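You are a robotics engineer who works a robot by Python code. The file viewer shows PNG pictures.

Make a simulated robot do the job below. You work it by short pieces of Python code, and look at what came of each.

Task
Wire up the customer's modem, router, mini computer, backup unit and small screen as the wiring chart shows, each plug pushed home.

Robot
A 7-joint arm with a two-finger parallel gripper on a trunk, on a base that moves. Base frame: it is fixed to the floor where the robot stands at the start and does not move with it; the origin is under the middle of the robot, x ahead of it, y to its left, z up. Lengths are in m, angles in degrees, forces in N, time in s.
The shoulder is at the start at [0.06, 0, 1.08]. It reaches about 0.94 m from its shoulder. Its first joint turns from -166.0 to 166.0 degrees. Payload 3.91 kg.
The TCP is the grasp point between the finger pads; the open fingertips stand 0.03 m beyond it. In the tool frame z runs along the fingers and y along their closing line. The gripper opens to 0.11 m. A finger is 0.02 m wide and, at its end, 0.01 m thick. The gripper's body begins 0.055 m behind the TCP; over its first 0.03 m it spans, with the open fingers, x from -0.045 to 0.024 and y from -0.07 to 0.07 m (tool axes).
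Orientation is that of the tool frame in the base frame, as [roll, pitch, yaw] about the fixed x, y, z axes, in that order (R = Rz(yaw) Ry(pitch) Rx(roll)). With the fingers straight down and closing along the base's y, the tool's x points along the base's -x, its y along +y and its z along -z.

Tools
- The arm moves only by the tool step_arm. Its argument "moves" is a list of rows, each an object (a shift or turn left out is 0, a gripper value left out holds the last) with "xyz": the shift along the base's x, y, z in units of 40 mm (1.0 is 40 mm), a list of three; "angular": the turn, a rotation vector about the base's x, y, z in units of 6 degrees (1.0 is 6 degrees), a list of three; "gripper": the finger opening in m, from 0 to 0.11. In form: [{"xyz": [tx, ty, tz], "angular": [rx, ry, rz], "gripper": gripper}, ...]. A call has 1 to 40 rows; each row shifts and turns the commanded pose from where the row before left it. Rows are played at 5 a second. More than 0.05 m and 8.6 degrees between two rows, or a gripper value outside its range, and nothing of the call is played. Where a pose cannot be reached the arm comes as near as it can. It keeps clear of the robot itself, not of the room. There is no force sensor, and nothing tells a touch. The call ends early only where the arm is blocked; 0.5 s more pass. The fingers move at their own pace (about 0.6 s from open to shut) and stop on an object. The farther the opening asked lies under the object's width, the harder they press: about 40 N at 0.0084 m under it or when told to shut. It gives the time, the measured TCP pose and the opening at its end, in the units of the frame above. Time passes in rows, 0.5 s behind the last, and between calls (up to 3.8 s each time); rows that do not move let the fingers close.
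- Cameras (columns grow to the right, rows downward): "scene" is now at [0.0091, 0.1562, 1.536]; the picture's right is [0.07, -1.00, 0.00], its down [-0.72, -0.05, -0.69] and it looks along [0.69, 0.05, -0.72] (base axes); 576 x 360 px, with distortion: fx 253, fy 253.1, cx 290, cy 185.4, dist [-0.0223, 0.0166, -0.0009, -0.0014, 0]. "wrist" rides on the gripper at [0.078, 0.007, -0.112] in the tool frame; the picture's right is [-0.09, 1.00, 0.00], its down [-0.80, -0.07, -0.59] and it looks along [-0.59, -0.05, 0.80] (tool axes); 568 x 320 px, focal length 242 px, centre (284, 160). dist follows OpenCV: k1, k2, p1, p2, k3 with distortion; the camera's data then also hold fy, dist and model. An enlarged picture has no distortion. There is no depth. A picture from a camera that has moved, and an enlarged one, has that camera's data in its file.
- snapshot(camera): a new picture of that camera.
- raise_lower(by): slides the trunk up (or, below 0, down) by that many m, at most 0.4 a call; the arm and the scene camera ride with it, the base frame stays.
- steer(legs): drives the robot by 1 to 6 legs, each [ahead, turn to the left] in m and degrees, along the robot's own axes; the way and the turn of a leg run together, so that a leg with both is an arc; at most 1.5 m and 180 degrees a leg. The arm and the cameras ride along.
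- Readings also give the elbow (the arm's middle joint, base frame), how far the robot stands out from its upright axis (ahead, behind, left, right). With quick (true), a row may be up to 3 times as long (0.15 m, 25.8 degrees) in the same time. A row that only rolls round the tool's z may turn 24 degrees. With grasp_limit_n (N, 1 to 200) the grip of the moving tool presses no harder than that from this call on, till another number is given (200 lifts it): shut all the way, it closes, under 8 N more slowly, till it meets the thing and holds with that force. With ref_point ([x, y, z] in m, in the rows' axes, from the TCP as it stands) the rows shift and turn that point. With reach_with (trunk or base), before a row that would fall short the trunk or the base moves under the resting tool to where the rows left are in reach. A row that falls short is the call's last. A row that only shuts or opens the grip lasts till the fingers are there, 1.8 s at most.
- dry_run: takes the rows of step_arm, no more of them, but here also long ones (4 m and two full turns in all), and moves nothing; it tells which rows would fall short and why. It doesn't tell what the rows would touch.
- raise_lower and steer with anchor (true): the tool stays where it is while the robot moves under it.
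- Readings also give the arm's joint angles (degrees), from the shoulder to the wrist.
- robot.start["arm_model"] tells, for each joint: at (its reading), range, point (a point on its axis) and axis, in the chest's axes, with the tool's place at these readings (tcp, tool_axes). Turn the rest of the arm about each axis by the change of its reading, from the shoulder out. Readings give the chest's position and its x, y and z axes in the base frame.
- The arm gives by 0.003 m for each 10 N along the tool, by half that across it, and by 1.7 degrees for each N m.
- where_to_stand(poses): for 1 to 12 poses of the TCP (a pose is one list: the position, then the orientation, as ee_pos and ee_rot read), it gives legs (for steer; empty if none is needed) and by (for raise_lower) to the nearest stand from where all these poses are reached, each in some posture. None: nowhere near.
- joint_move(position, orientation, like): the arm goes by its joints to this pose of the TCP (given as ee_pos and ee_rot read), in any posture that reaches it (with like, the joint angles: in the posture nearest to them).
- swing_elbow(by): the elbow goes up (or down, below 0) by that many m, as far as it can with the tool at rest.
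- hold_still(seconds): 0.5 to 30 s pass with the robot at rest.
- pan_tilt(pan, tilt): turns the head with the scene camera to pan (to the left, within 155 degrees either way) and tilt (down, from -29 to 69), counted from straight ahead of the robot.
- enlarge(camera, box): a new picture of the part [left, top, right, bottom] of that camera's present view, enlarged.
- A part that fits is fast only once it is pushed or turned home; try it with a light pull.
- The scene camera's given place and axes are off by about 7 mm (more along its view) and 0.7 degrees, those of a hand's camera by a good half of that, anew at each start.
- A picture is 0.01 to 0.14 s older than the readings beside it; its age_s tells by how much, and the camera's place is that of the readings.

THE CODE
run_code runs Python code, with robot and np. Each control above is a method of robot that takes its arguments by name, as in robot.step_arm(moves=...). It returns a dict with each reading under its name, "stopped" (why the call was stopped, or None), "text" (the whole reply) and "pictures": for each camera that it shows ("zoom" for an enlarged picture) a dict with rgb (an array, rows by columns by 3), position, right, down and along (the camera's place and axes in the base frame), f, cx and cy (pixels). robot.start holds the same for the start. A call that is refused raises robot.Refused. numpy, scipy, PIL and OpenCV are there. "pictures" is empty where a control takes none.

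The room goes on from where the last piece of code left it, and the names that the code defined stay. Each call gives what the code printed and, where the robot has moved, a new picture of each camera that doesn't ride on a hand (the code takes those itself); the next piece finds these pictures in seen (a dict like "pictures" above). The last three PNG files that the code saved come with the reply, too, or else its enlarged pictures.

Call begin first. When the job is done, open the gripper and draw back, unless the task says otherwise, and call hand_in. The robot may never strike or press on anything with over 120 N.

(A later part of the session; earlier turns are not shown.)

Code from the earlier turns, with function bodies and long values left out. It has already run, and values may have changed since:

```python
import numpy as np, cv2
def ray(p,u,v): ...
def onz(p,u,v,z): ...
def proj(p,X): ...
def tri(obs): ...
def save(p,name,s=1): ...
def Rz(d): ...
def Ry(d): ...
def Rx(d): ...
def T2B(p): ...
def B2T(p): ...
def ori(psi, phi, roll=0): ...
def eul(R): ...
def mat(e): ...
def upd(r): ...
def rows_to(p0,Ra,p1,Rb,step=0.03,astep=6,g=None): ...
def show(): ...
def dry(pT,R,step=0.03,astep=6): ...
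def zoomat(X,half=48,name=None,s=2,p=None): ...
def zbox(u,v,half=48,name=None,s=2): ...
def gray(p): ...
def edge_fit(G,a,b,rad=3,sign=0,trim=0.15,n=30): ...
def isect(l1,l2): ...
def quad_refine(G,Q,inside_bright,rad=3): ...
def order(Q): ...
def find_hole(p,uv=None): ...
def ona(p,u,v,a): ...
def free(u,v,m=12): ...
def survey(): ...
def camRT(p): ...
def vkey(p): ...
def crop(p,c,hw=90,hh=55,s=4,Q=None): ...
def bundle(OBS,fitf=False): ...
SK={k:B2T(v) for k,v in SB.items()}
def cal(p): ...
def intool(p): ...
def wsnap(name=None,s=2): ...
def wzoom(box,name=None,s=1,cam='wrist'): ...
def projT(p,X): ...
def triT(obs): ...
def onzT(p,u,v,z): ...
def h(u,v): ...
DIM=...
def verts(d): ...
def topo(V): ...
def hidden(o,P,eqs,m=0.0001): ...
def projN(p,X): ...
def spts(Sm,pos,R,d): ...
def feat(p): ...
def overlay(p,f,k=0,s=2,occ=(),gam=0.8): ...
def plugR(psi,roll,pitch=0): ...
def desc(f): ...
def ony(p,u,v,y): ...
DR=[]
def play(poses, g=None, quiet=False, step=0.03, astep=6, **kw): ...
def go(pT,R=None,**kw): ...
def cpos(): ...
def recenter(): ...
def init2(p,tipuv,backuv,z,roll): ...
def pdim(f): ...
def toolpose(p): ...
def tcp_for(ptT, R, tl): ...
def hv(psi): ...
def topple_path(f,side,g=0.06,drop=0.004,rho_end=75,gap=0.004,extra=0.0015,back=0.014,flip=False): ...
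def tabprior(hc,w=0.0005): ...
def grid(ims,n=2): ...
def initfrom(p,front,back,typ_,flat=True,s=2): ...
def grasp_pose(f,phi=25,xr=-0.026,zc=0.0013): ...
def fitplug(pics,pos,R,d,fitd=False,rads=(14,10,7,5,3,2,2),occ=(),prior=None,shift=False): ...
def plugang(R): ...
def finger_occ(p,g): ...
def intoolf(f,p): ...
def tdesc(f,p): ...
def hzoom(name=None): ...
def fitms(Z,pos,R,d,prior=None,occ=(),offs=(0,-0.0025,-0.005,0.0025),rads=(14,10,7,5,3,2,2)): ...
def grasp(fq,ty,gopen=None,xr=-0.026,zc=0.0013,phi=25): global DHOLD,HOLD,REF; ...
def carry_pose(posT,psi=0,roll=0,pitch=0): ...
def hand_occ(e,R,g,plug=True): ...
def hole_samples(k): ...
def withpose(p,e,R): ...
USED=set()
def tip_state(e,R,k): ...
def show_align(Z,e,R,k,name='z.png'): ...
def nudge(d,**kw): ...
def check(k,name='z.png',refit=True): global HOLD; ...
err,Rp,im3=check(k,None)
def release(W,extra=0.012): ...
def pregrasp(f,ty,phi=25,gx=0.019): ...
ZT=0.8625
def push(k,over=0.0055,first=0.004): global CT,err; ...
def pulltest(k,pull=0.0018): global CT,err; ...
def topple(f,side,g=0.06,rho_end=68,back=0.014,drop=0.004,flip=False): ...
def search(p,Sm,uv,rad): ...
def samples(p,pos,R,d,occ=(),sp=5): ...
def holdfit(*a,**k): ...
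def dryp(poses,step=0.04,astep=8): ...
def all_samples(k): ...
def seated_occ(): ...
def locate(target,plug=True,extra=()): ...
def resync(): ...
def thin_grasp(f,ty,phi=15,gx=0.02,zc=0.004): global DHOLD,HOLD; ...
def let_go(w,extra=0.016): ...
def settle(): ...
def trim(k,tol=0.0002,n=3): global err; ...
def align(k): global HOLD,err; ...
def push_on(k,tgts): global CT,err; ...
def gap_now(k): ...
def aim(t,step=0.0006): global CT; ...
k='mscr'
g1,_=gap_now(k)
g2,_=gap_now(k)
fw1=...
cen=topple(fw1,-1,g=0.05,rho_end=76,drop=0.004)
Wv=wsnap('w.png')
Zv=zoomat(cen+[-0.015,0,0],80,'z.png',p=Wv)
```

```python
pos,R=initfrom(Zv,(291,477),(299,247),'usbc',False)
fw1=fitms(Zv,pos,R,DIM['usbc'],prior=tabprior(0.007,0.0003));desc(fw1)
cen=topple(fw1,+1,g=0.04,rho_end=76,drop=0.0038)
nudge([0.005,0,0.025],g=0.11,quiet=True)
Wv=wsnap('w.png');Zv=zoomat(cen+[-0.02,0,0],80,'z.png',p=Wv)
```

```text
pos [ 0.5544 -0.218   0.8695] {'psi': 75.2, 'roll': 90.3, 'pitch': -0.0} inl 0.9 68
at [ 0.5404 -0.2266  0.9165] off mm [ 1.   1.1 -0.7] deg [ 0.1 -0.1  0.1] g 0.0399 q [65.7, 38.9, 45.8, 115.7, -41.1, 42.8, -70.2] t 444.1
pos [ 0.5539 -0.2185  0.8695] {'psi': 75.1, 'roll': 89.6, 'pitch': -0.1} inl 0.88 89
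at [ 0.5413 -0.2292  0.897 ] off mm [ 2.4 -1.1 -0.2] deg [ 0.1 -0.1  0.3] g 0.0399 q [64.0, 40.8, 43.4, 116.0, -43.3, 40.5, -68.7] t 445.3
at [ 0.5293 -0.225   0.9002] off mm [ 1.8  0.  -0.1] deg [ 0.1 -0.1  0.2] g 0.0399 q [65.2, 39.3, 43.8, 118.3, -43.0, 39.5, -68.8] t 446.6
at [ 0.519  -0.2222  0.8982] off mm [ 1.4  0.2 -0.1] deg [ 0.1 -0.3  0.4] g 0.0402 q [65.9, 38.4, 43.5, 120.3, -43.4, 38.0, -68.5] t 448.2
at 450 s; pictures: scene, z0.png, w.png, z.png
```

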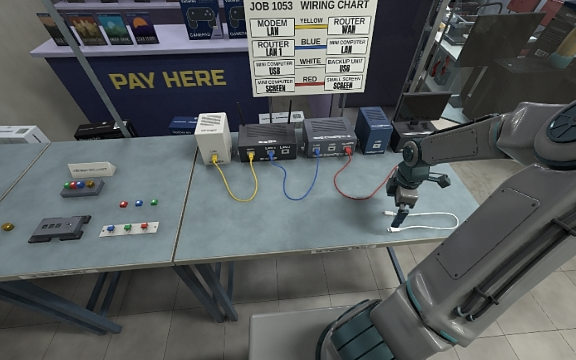

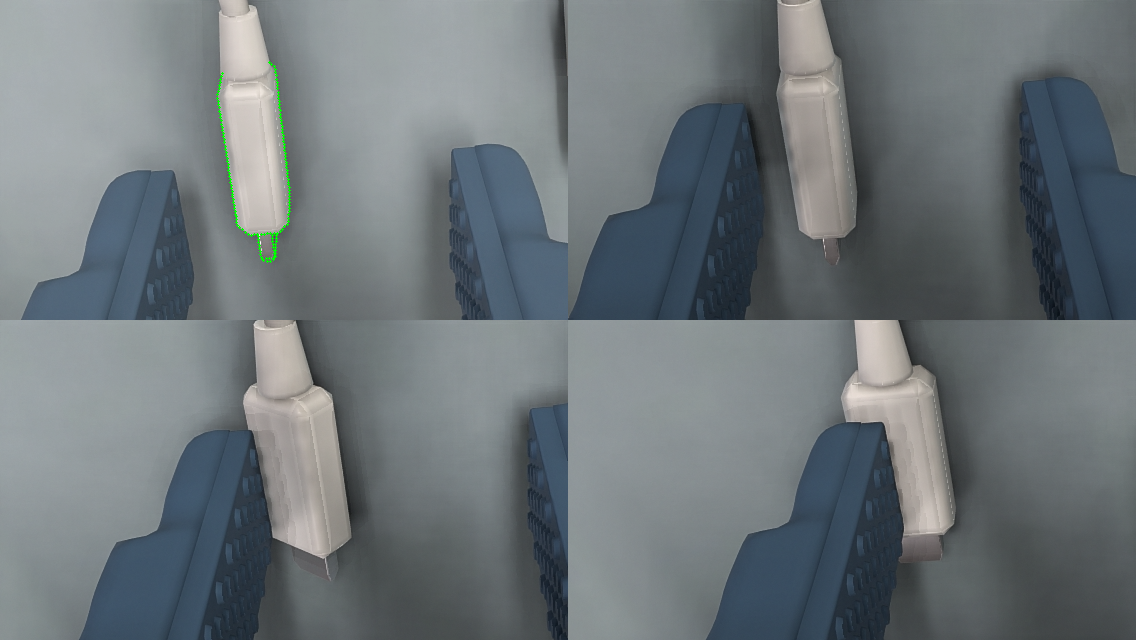

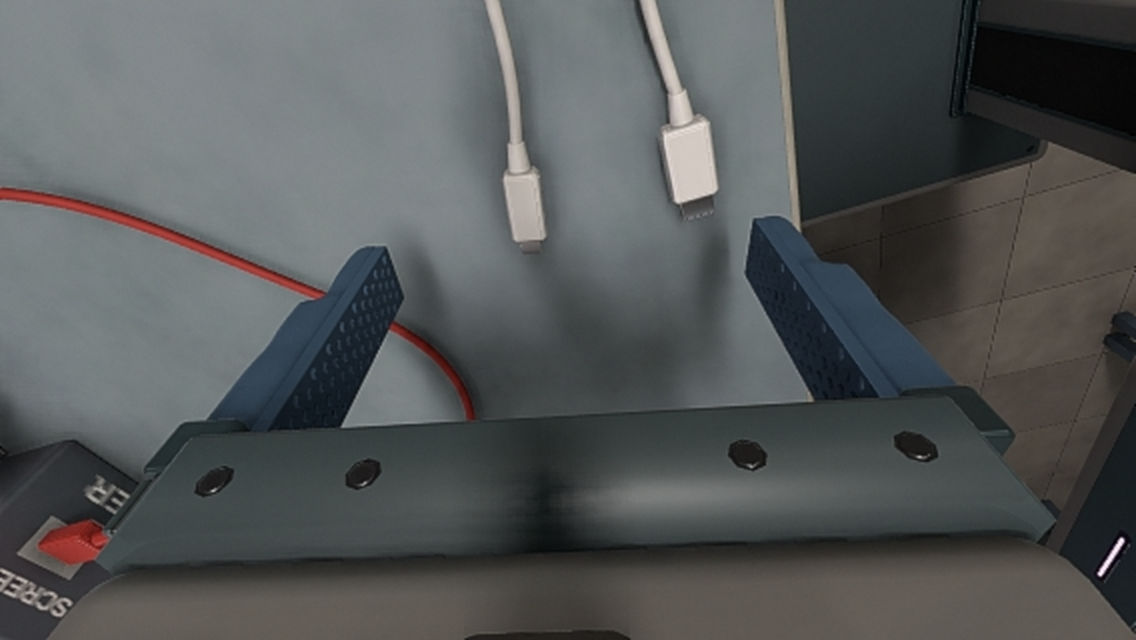

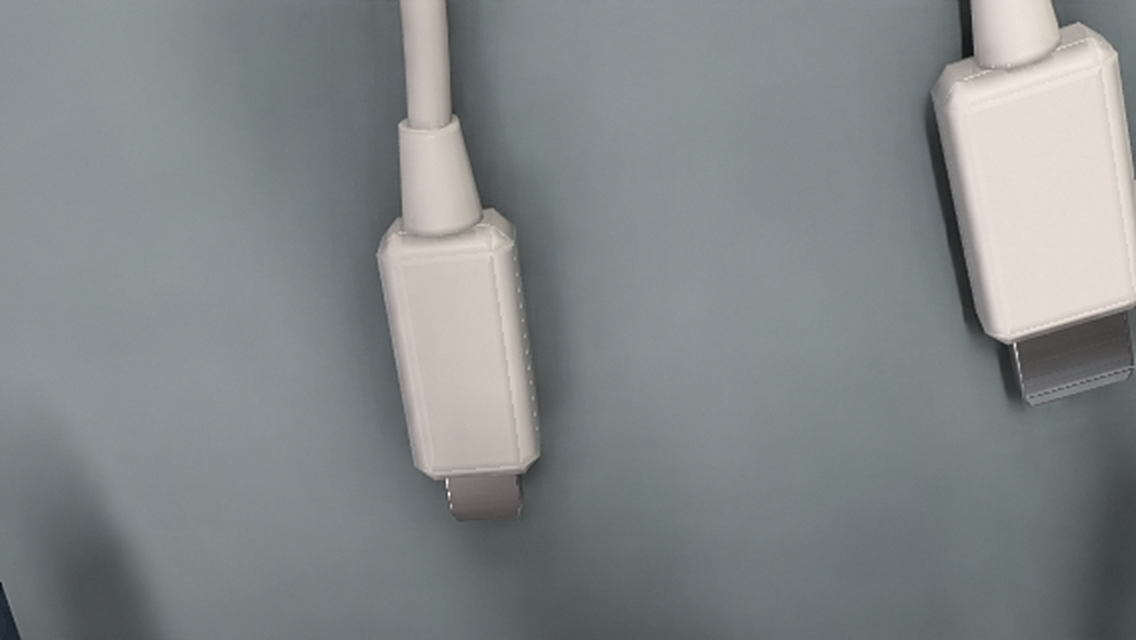

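```python
pos,R=initfrom(Zv,(482,473),(443,245),'usbc')
f=fitms(Zv,pos,R,DIM['usbc'],prior=tabprior(0.0045,0.0003),rads=(20,14,10,7,5,3,2,2));desc(f)
DR[:]=DR[-7:];recenter()
G,RG=grasp_pose(f)
if dryp([(G+[0,0,0.035],RG),(G,RG)]):
    fq=pregrasp(f,'usbc')
    if fq['inl']>0.6 and abs(plugang(fq['R'])['roll'])<6: grasp(fq,'usbc',zc=0.0008)
```

```text
pos [ 0.5424 -0.2147  0.867 ] {'psi': 75.5, 'roll': -0.2, 'pitch': -0.0} inl 0.8 89
recentred [ 1.2513  0.105  -0.2048  0.1026 -0.1156  0.2684]
5 every row is in reach
at [ 0.5346 -0.2405  0.9083] off mm [-0.6 -0.1 -0.2] deg [ 0.3  0.2 -0.1] g 0.033 q [82.4, 53.3, 57.2, 108.7, -25.5, 49.6, -92.2] t 452.3
pos [ 0.542  -0.2168  0.8664] {'psi': 75.5, 'roll': -0.1, 'pitch': -0.7} inl 0.96 118
at [ 0.5345 -0.2428  0.8929] off mm [-0.3 -0.2  2.9] deg [ 0.2  0.2 -0.1] g 0.033 q [81.5, 54.9, 55.5, 108.5, -26.7, 48.0, -92.4] t 453.4
pos [ 0.5417 -0.2169  0.8675] {'psi': 75.5, 'roll': -0.4, 'pitch': -1.0} inl 0.95 125
in tool mm [-14.13  -0.68  33.05] roll,pitch(down+),yaw vs phi25 [-0.52  1.06  0.15] tip [-20.15  -0.66  36.  ] inl 0.95 125
at [ 0.5346 -0.2428  0.8929] off mm [-0.2 -0.2  2.9] deg [-0.   0.4 -0.1] g 0.0127 q [81.4, 54.8, 55.4, 108.5, -26.7, 48.0, -92.3] t 455.3
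at [ 0.5339 -0.2421  0.9112] off mm [-0.9  0.5  1.2] deg [-0.1  0.4 -0.2] g 0.0127 q [82.3, 52.9, 57.0, 108.6, -25.3, 49.8, -92.3] t 456.8
in tool mm [-14.47  -0.51  32.83] roll,pitch(down+),yaw vs phi25 [-0.    1.06  0.01] tip [-20.49  -0.5   35.77] inl 0.79 47
at 457 s; pictures: scene, z0.png, z.png
```

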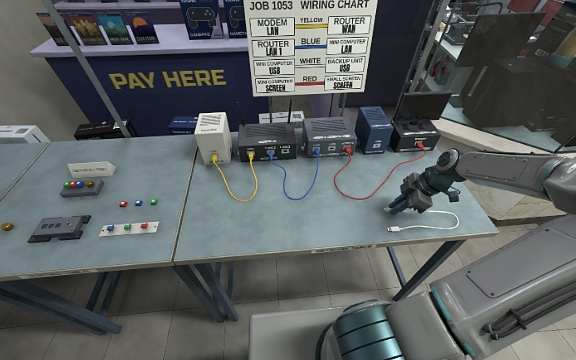

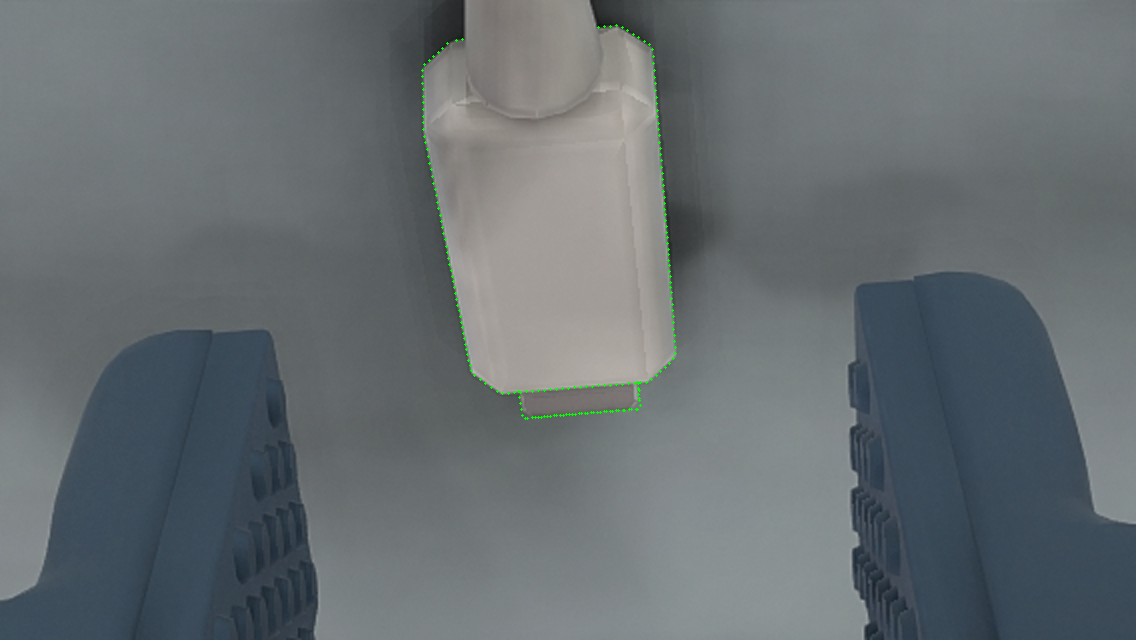

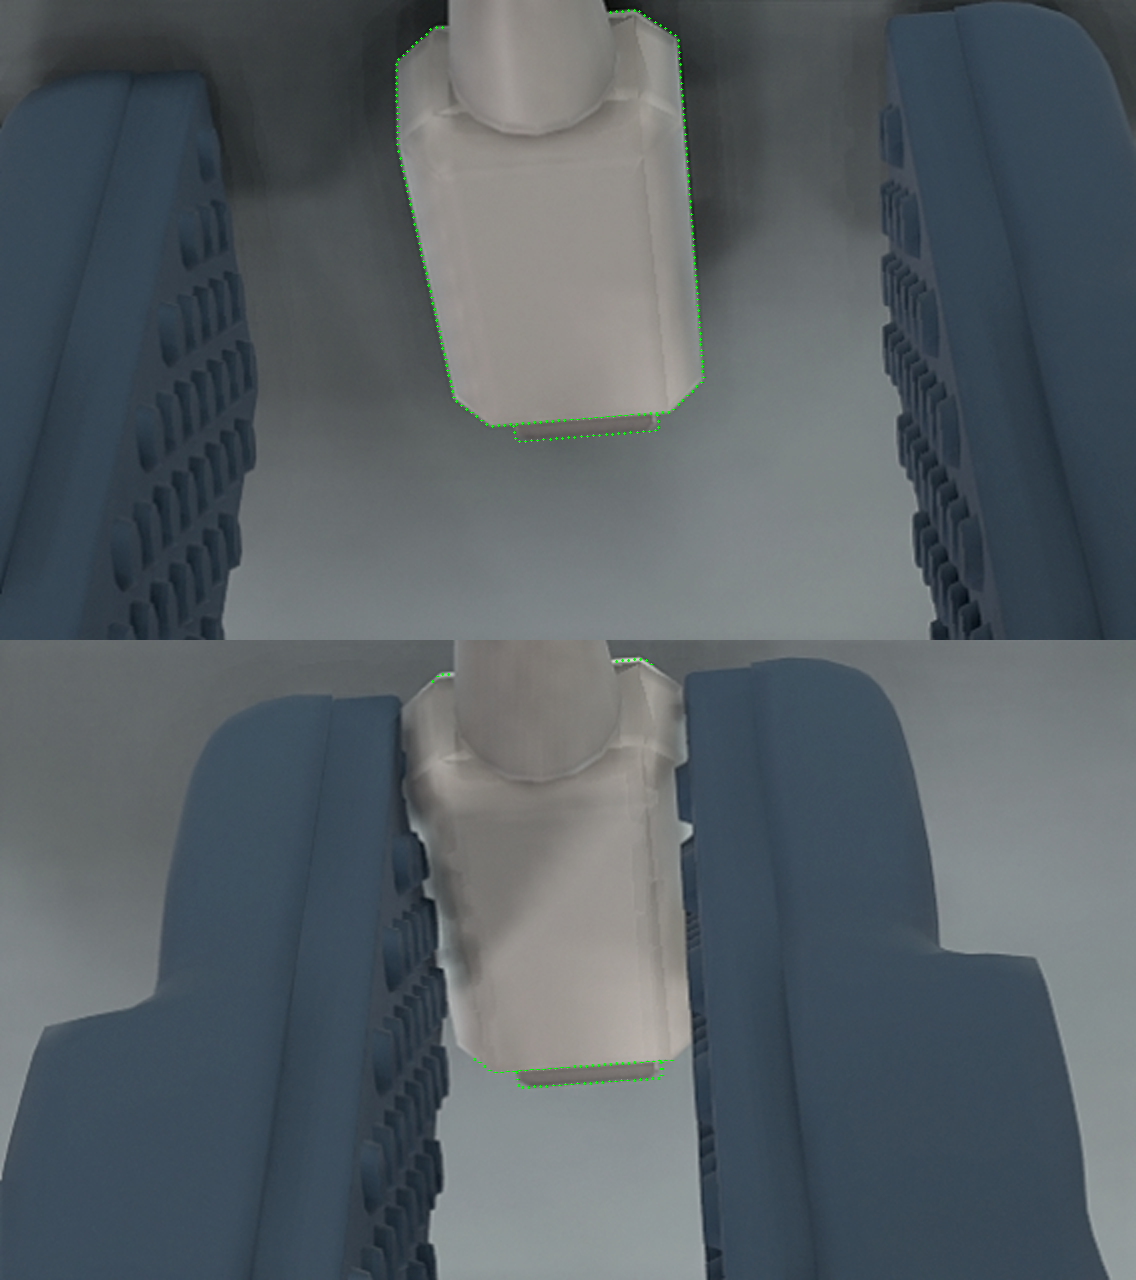

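```python
k='busb'
path=[carry_pose([0.555,-0.21,0.92],72),carry_pose([0.63,-0.215,0.945],45),carry_pose([0.715,-0.25,0.935],15),carry_pose([0.78,SK[k][1],SK[k][2]+0.002],0)]
if dryp(path,0.04,10):
    play(path,step=0.012,astep=4);wsnap('w.png');align(k)
```

```text
9 every row is in reach
at [ 0.7514 -0.2727  0.9369] off mm [-1.2 -0.3  1. ] deg [ 0.4 -0.  -0.2] g 0.0131 q [43.9, 46.9, 25.0, 87.3, -11.5, 25.9, -20.6] t 462.0
in tool mm [-14.51  -0.49  32.83] roll,pitch(down+),yaw vs phi25 [-0.    1.16 -0.01] tip [-20.52  -0.49  35.78] inl 0.85 47
 located by [('musb', 112, 0.31), ('mscr', 44, 0.23), ('busb', 62, 0.24), ('sscr', 46, 0.55)] vs readings mm [-0.5 -0.5 -0.4]
 tip-socket mm [-20.27  -0.16   0.34] body gap 26.97 {'psi': -0.3, 'roll': 0.3, 'pitch': -0.1}
in tool mm [-14.52  -0.49  32.82] roll,pitch(down+),yaw vs phi25 [-0.01  1.   -0.01] tip [-20.54  -0.49  35.76] inl 0.79 47
 located by [('mscr', 44, 0.19), ('busb', 41, 0.19), ('sscr', 46, 0.19)] vs readings mm [-0.5 -0.6 -0.5]
 tip-socket mm [-2.71  0.45 -0.81] body gap 9.41 {'psi': -0.4, 'roll': 0.3, 'pitch': -0.0}
in tool mm [-14.51  -0.5   32.82] roll,pitch(down+),yaw vs phi25 [0. 1. 0.] tip [-20.54  -0.5   35.76] inl 0.79 47
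 located by [('mscr', 44, 0.23), ('busb', 32, 0.23), ('sscr', 46, 0.22)] vs readings mm [-0.4  0.  -0.8]
 tip-socket mm [-2.03 -0.35  0.23] body gap 8.73 {'psi': -0.4, 'roll': 0.3, 'pitch': -0.0}
in tool mm [-14.51  -0.5   32.82] roll,pitch(down+),yaw vs phi25 [ 0.01  1.   -0.  ] tip [-20.53  -0.5   35.76] inl 0.79 47
 located by [('mscr', 44, 0.26), ('busb', 32, 0.24), ('sscr', 46, 0.22)] vs readings mm [-0.4 -0.1 -0.7]
 tip-socket mm [-2.02 -0.33  0.27] body gap 8.72 {'psi': -0.4, 'roll': 0.3, 'pitch': -0.0}
in tool mm [-14.51  -0.5   32.82] roll,pitch(down+),yaw vs phi25 [ 0.01  1.   -0.  ] tip [-20.53  -0.5   35.76] inl 0.79 47
 located by [('mscr', 44, 0.27), ('busb', 33, 0.25), ('sscr', 46, 0.23)] vs readings mm [-0.4 -0.2 -0.6]
 tip-socket mm [-2.03 -0.34  0.27] body gap 8.73 {'psi': -0.4, 'roll': 0.3, 'pitch': -0.0}
in tool mm [-14.51  -0.5   32.82] roll,pitch(down+),yaw vs phi25 [ 0.01  1.   -0.  ] tip [-20.53  -0.5   35.76] inl 0.79 47
 located by [('mscr', 44, 0.26), ('busb', 31, 0.25), ('sscr', 46, 0.23)] vs readings mm [-0.4 -0.2 -0.6]
 tip-socket mm [-2.03 -0.34  0.27] body gap 8.73 {'psi': -0.4, 'roll': 0.3, 'pitch': -0.0}
at 471 s; pictures: scene, w.png, z0.png
```

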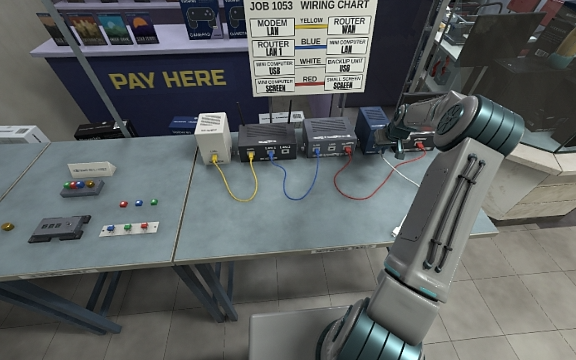

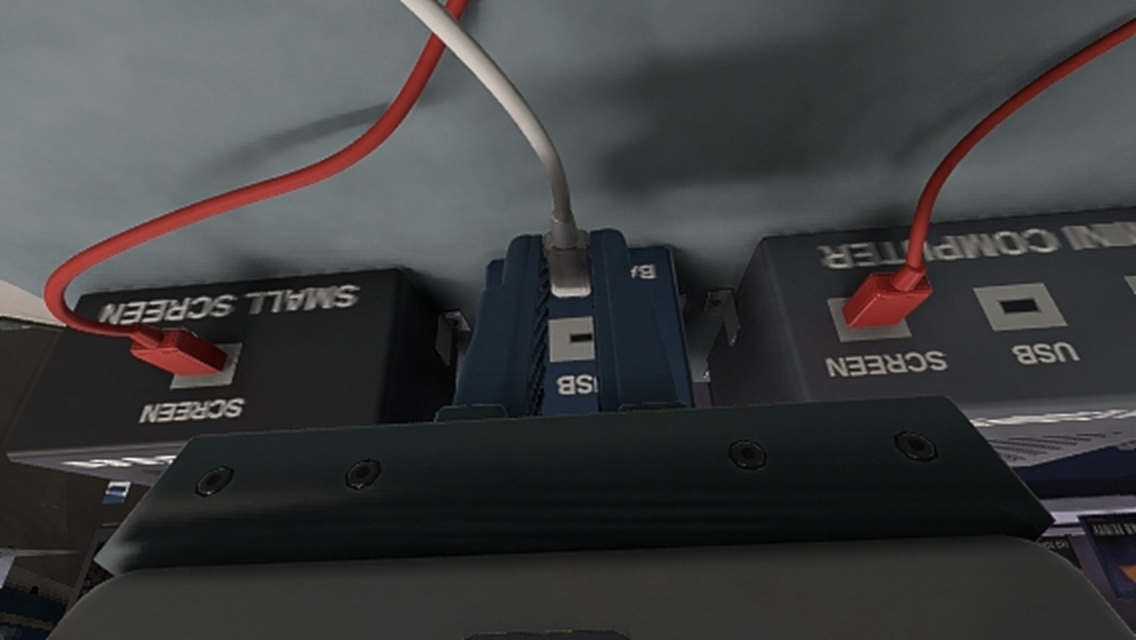

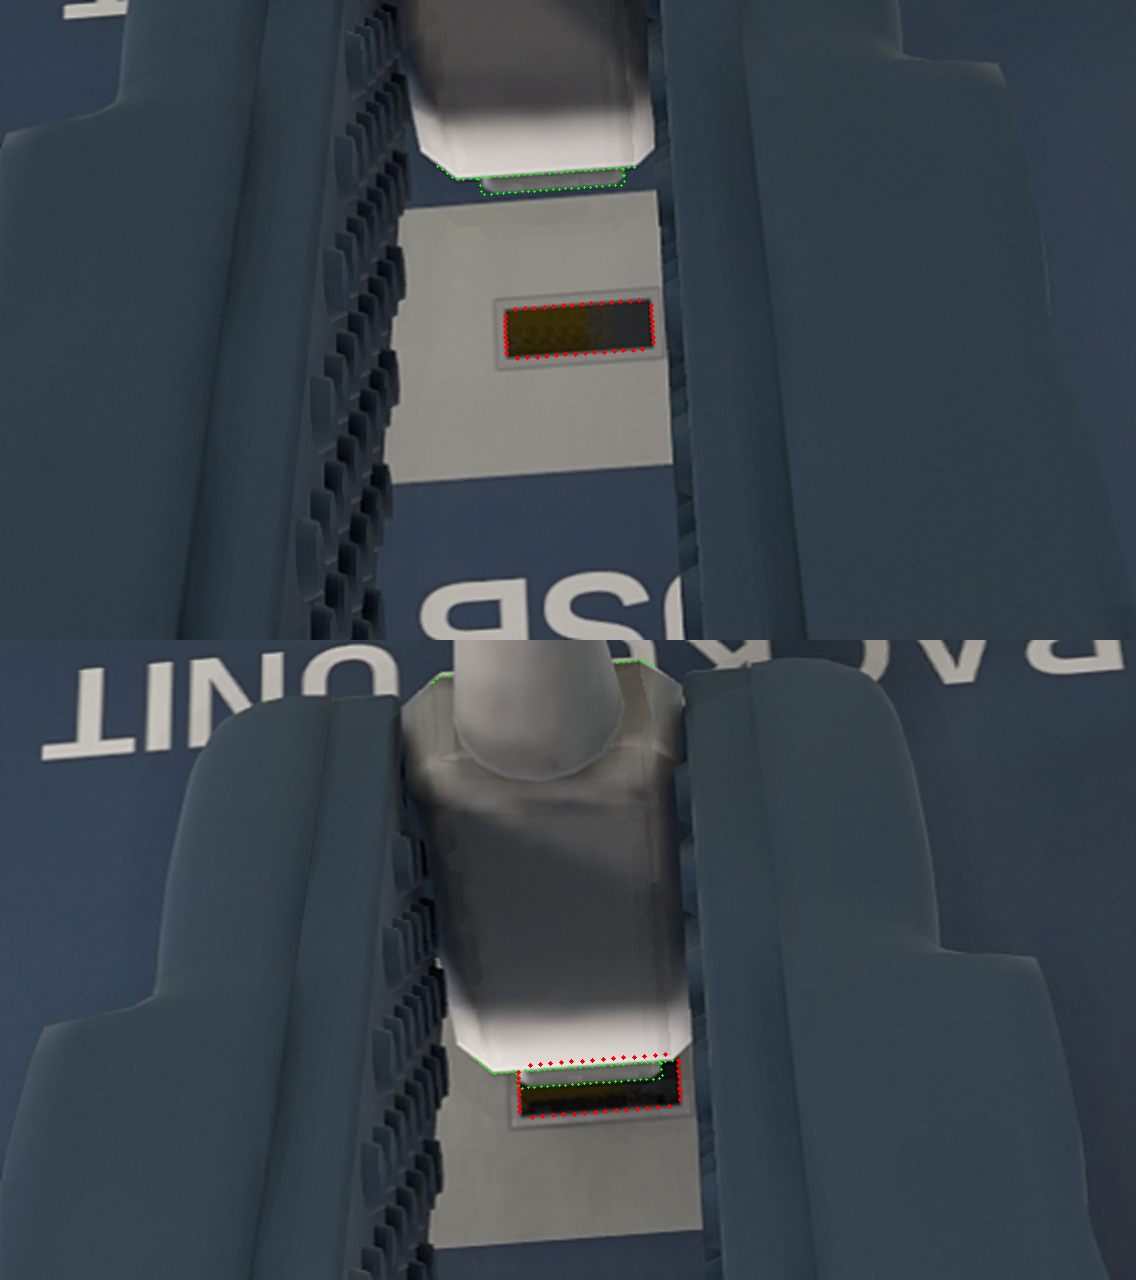

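```python
CT=err[0]
push_on(k,[0.0,0.002,0.004])
```

```text
aim 0.0
in tool mm [-14.52  -0.51  32.83] roll,pitch(down+),yaw vs phi25 [ 0.02  1.19 -0.02] tip [-20.53  -0.52  35.79] inl 0.87 47
 located by [('mscr', 44, 0.2), ('busb', 32, 0.2), ('sscr', 46, 0.21)] vs readings mm [-0.7 -0.6 -0.1]
 tip-socket mm [-0.31 -0.32 -0.11] body gap 7.01 {'psi': -0.4, 'roll': 0.3, 'pitch': -0.1}
aim 2.0
in tool mm [-14.5   -0.5   32.84] roll,pitch(down+),yaw vs phi25 [0.01 1.36 0.  ] tip [-20.5   -0.5   35.81] inl 0.61 46
 located by [('mscr', 44, 0.42), ('busb', 26, 0.31), ('sscr', 46, 0.23)] vs readings mm [-1.1 -1.1 -0.4]
 tip-socket mm [ 0.79 -0.75 -0.04] body gap 5.91 {'psi': -0.3, 'roll': 0.3, 'pitch': -0.2}
aim 4.0
in tool mm [-14.52  -0.5   32.83] roll,pitch(down+),yaw vs phi25 [ 0.02  1.29 -0.01] tip [-20.52  -0.5   35.8 ] inl 0.61 46
 located by [('mscr', 44, 0.31), ('busb', 26, 0.3), ('sscr', 46, 0.21)] vs readings mm [-1.3 -0.8 -0.6]
 tip-socket mm [ 1.03 -0.77 -0.05] body gap 5.67 {'psi': -0.3, 'roll': 0.3, 'pitch': -0.3}
depths [-0.31  0.79  1.03]
at 474 s; pictures: scene, z.png
```

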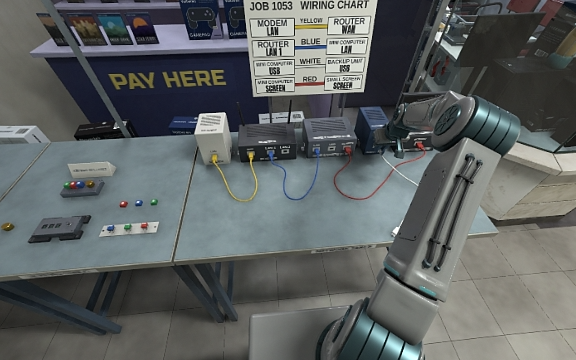

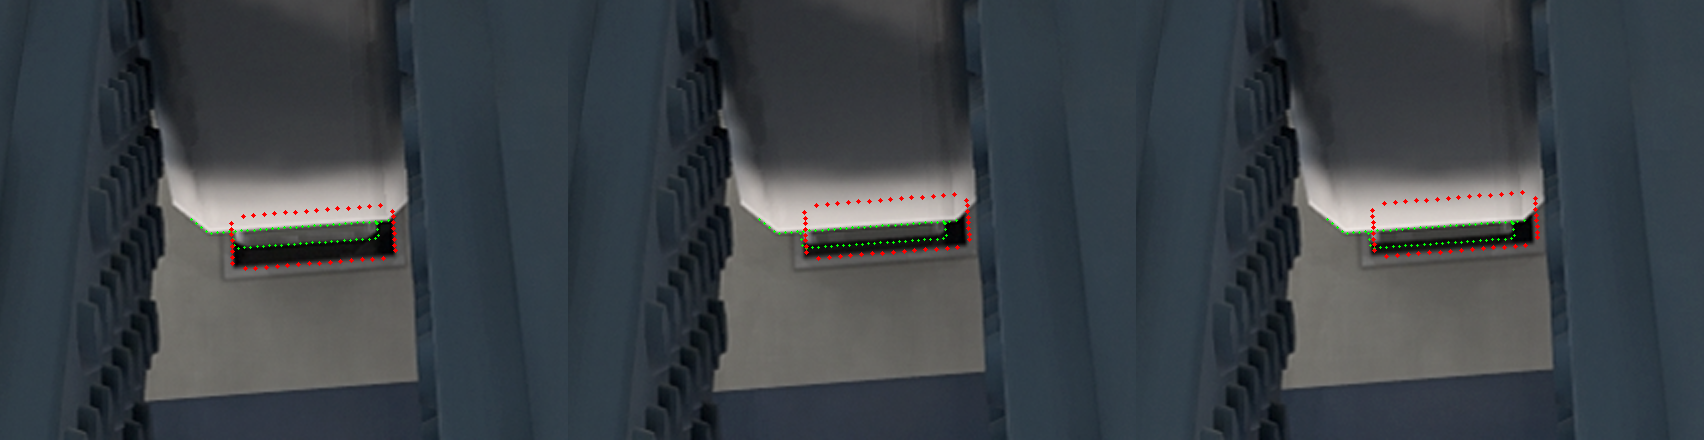

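```python
aim(-0.002,0.001)
nudge([0,0.0007,0],step=0.0004,quiet=True)
push_on(k,[0.0,0.002,0.004,0.006])
```

```text
aim 0.0
in tool mm [-14.52  -0.5   32.83] roll,pitch(down+),yaw vs phi25 [ 0.01  1.16 -0.02] tip [-20.53  -0.5   35.78] inl 0.85 47
 located by [('mscr', 44, 0.39), ('busb', 32, 0.17), ('sscr', 46, 0.46)] vs readings mm [-0.5 -0.3  0.4]
 tip-socket mm [-0.16  0.35 -0.14] body gap 6.86 {'psi': -0.3, 'roll': 0.3, 'pitch': -0.2}
aim 2.0
in tool mm [-14.5   -0.5   32.83] roll,pitch(down+),yaw vs phi25 [ 0.01  1.32 -0.02] tip [-20.5   -0.51  35.8 ] inl 0.6 47
 located by [('mscr', 44, 0.18), ('busb', 32, 0.2), ('sscr', 46, 0.22)] vs readings mm [-1.4 -0.1 -0.8]
 tip-socket mm [ 0.85  0.11 -0.11] body gap 5.85 {'psi': -0.4, 'roll': 0.3, 'pitch': -0.2}
aim 4.0
in tool mm [-14.56  -0.51  32.79] roll,pitch(down+),yaw vs phi25 [ 0.01  0.94 -0.03] tip [-20.58  -0.51  35.73] inl 0.83 47
 located by [('mscr', 44, 0.25), ('busb', 30, 0.2), ('sscr', 46, 0.47)] vs readings mm [-1.9 -0.  -0.7]
 tip-socket mm [ 1.49  0.1  -0.1 ] body gap 5.21 {'psi': -0.3, 'roll': 0.3, 'pitch': -0.3}
aim 6.0
in tool mm [-14.63  -0.51  32.73] roll,pitch(down+),yaw vs phi25 [-0.    0.87 -0.02] tip [-20.66  -0.51  35.66] inl 0.81 47
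 located by [('mscr', 44, 0.13), ('busb', 26, 0.02), ('sscr', 46, 0.44)] vs readings mm [-0.2 -0.5 -1.2]
 tip-socket mm [ 4.03  1.08 -0.87] body gap 2.67 {'psi': -0.3, 'roll': 0.3, 'pitch': -0.5}
depths [-0.16  0.85  1.49  4.03]
at 480 s; pictures: scene, z.png
```

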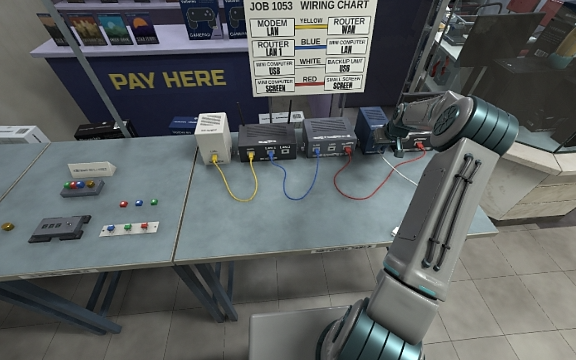

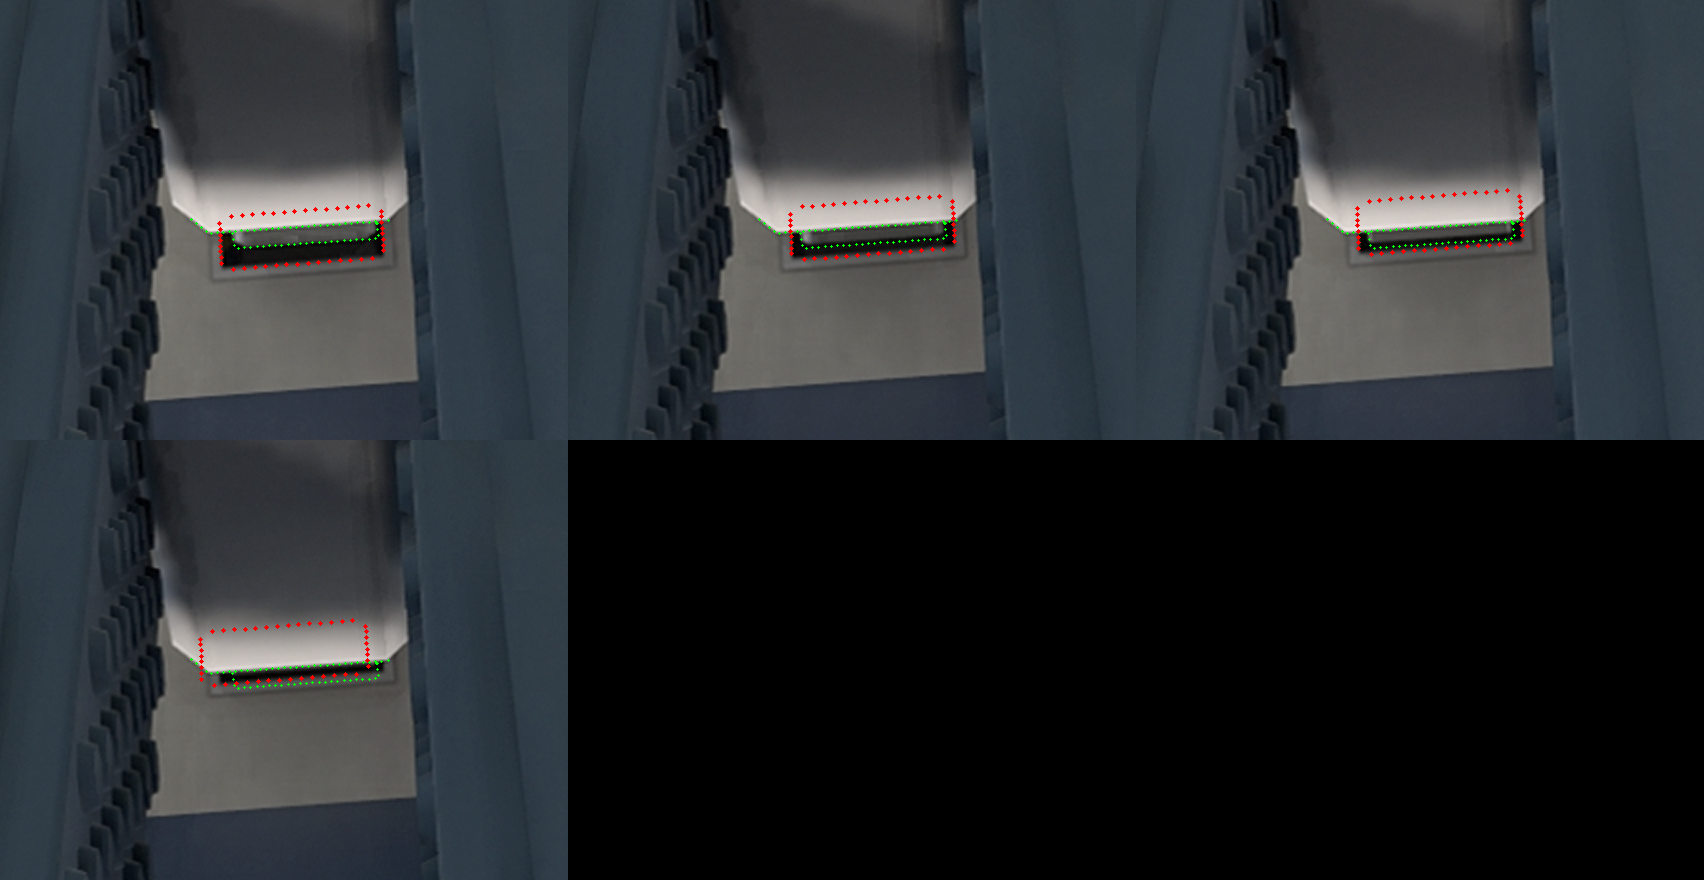

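```python
def push_gap(k,tgts):
    ims=[];g,im=gap_now(k);ims.append(im);still=0
    for t in tgts:
        aim(t);g2,im=gap_now(k);ims.append(im)
        still=still+1 if g-g2<0.00015 else 0;g=g2
        if still>=2 or (CT-(DHOLD[4]-g))>0.0066: break
    save(grid(ims,3),'z.png');return g
push_gap(k,[0.0075,0.009,0.0105,0.012,0.013])
```

```text
aim 6.0 gap by plate edge mm 4.25
aim 7.5 gap by plate edge mm 3.5
aim 9.0 gap by plate edge mm 0.25
aim 10.5 gap by plate edge mm 0.05
aim 12.0 gap by plate edge mm -0.1
aim 13.0 gap by plate edge mm -0.15
at 484 s; pictures: scene, z.png
```

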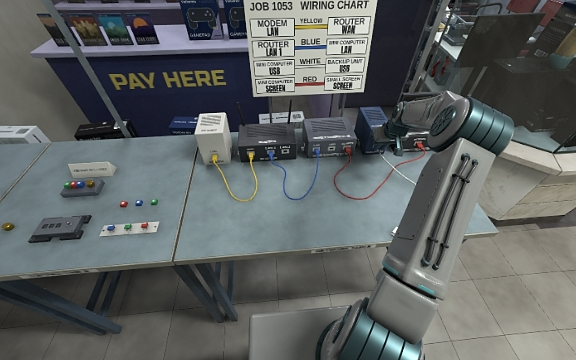

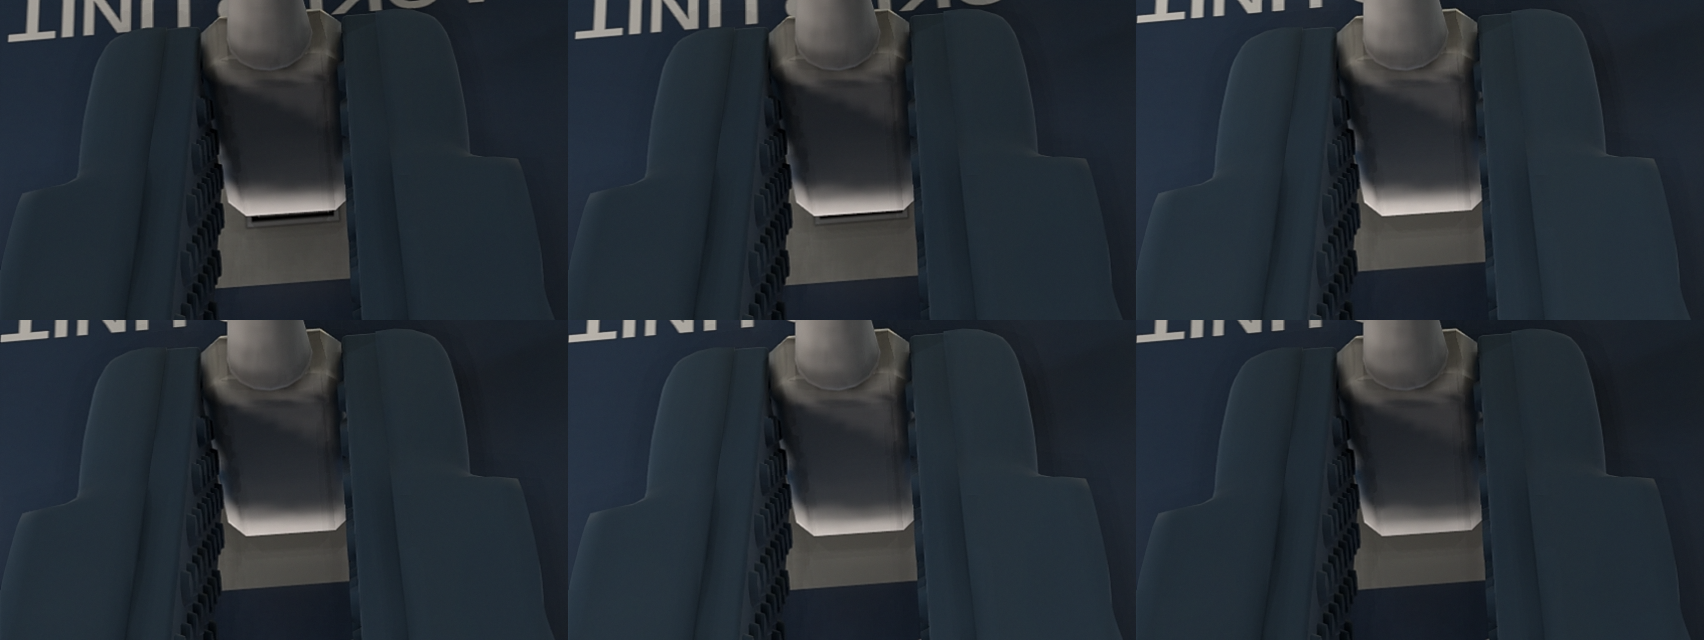

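```python
aim(0.005);g2,_=gap_now(k)
aim(0.0074);g3,_=gap_now(k)
if g2<0.0006:
    release(0.014);USED.add(k)
    go(cpos()+[-0.03,0,0.03],g=0.09,quiet=True)
    Zv=zoomat(SK[k]-[0.012,0,0],55,'z0.png')
    path=[(np.array([0.6,-0.24,1.03]),ori(50,15)),(np.array([0.485,-0.25,1.0]),ori(90,12)),(np.array([0.485,-0.25,0.96]),ori(90,12))]
    if dryp(path):
        play(path)
        Wv=wsnap('w.png');Zv=zoomat([0.478,-0.23,0.87],75,'z.png',p=Wv)
```

```text
aim 5.0 gap by plate edge mm 0.05
aim 7.4 gap by plate edge mm 0.05
at [ 0.7709 -0.2695  0.9798] off mm [ 1.2  1.9 -1. ] deg [ 0.4  0.2 -0.1] g 0.0261 q [42.2, 45.4, 25.1, 81.5, -10.2, 33.0, -20.5] t 491.8
15 every row is in reach
at [ 0.4847 -0.2487  0.9589] off mm [-0.3  1.3 -1.1] deg [-0.1  0.2 -0.3] g 0.0901 q [83.2, 37.2, 55.0, 116.0, -26.0, 50.8, -104.5] t 496.7
at 497 s; pictures: scene, z0.png, w.png, z.png
```

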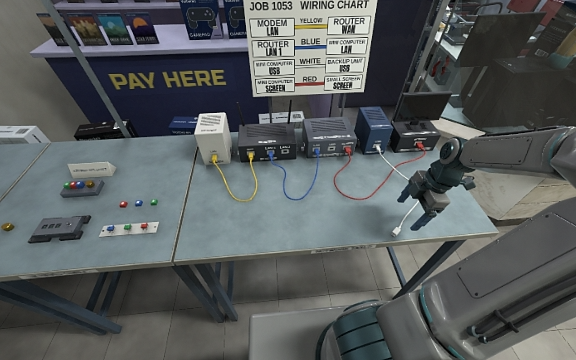

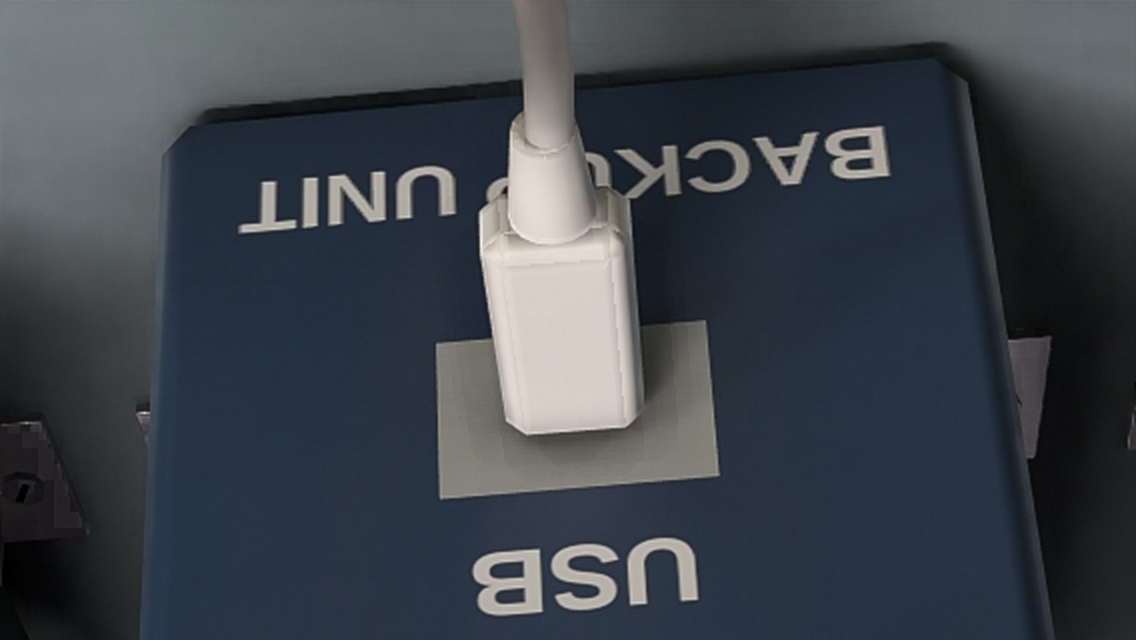

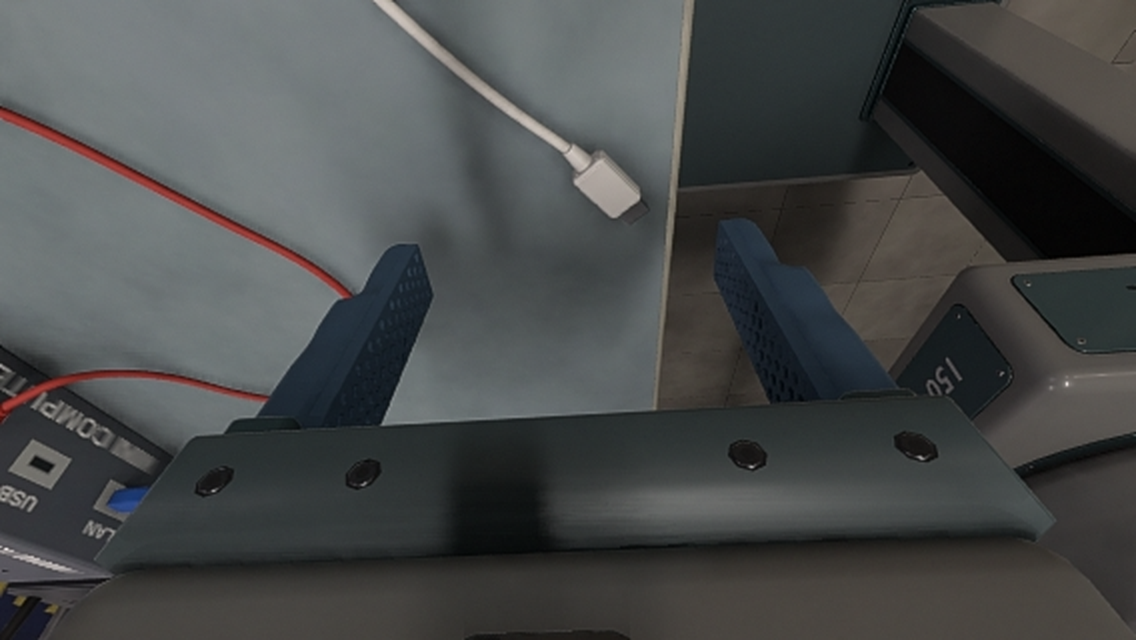

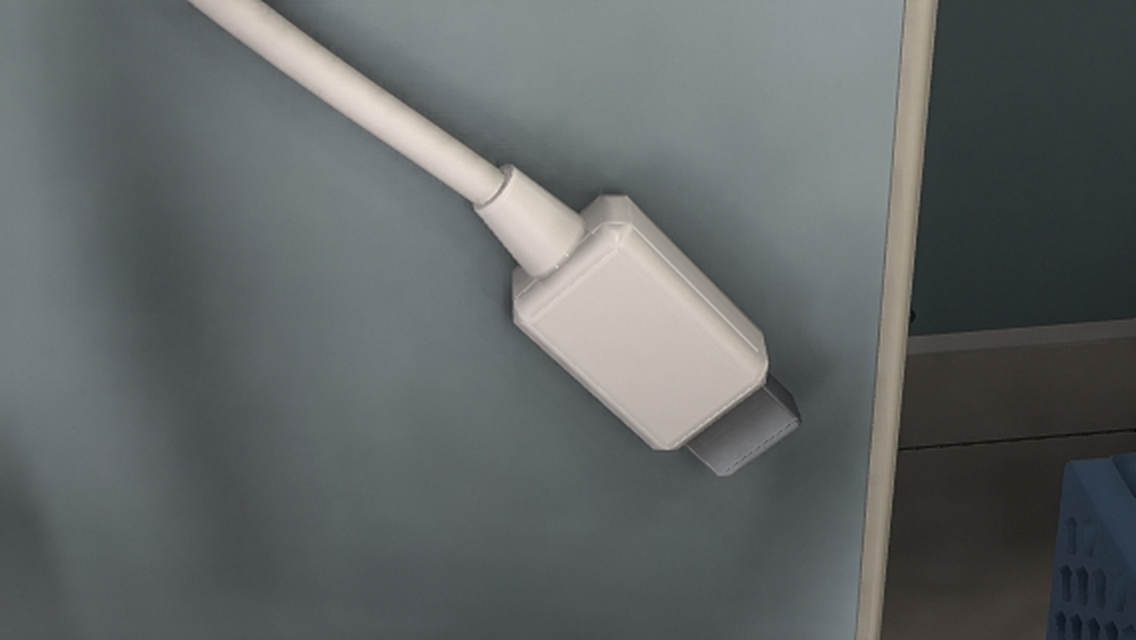

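```python
pos,R=initfrom(Zv,(722,418),(567,272),'usba')
f=fitms(Zv,pos,R,DIM['usba'],prior=tabprior(0.005,0.0003),rads=(20,14,10,7,5,3,2,2));desc(f)
DR[:]=[DR[-1],np.array([0,0.5,0.5,0,0.2,-0.2])];recenter()
G,RG=grasp_pose(f)
if dryp([(G+[0,0,0.035],RG),(G,RG)]):
    fq=pregrasp(f,'usba')
    if fq['inl']>0.6 and abs(plugang(fq['R'])['roll'])<6: grasp(fq,'usba',zc=0.0006)
```

```text
pos [ 0.4612 -0.2159  0.8675] {'psi': 128.8, 'roll': -0.3, 'pitch': -0.3} inl 0.82 101
recentred [-0.1493  0.887  -0.3    -0.0497  0.198  -0.2593]
7 every row is in reach
at [ 0.48   -0.2382  0.9073] off mm [ 2.4 -1.2 -1.2] deg [-0.5  0.2 -0. ] g 0.0365 q [78.3, 52.8, 56.0, 108.4, -34.5, 67.9, -133.7] t 499.3
pos [ 0.4619 -0.2181  0.8676] {'psi': 128.7, 'roll': -0.2, 'pitch': -1.2} inl 0.89 125
at [ 0.4784 -0.2417  0.8908] off mm [ 0.2 -2.4  1. ] deg [-0.5  0.1  0.1] g 0.0364 q [77.5, 54.6, 54.5, 108.0, -35.8, 66.5, -133.7] t 500.3
pos [ 0.4614 -0.2182  0.8671] {'psi': 128.7, 'roll': -0.2, 'pitch': -1.1} inl 0.84 152
in tool mm [-15.96  -1.03  33.14] roll,pitch(down+),yaw vs phi25 [-0.35  0.91 -0.03] tip [-24.51  -1.04  37.29] inl 0.84 152
at [ 0.4796 -0.2407  0.8913] off mm [ 1.4 -1.4  1.5] deg [-0.2 -0.1  0. ] g 0.0158 q [77.5, 54.7, 54.5, 107.8, -35.7, 66.6, -133.9] t 501.9
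at [ 0.4811 -0.2415  0.9104] off mm [ 2.9 -2.2  0.6] deg [-0.2 -0.2 -0.1] g 0.0153 q [78.4, 52.7, 56.0, 107.9, -34.2, 68.1, -134.4] t 503.2
in tool mm [-16.22  -0.56  32.97] roll,pitch(down+),yaw vs phi25 [-0.    0.98 -0.02] tip [-24.76  -0.56  37.13] inl 0.54 71
at 503 s; pictures: scene, z0.png, z.png
```

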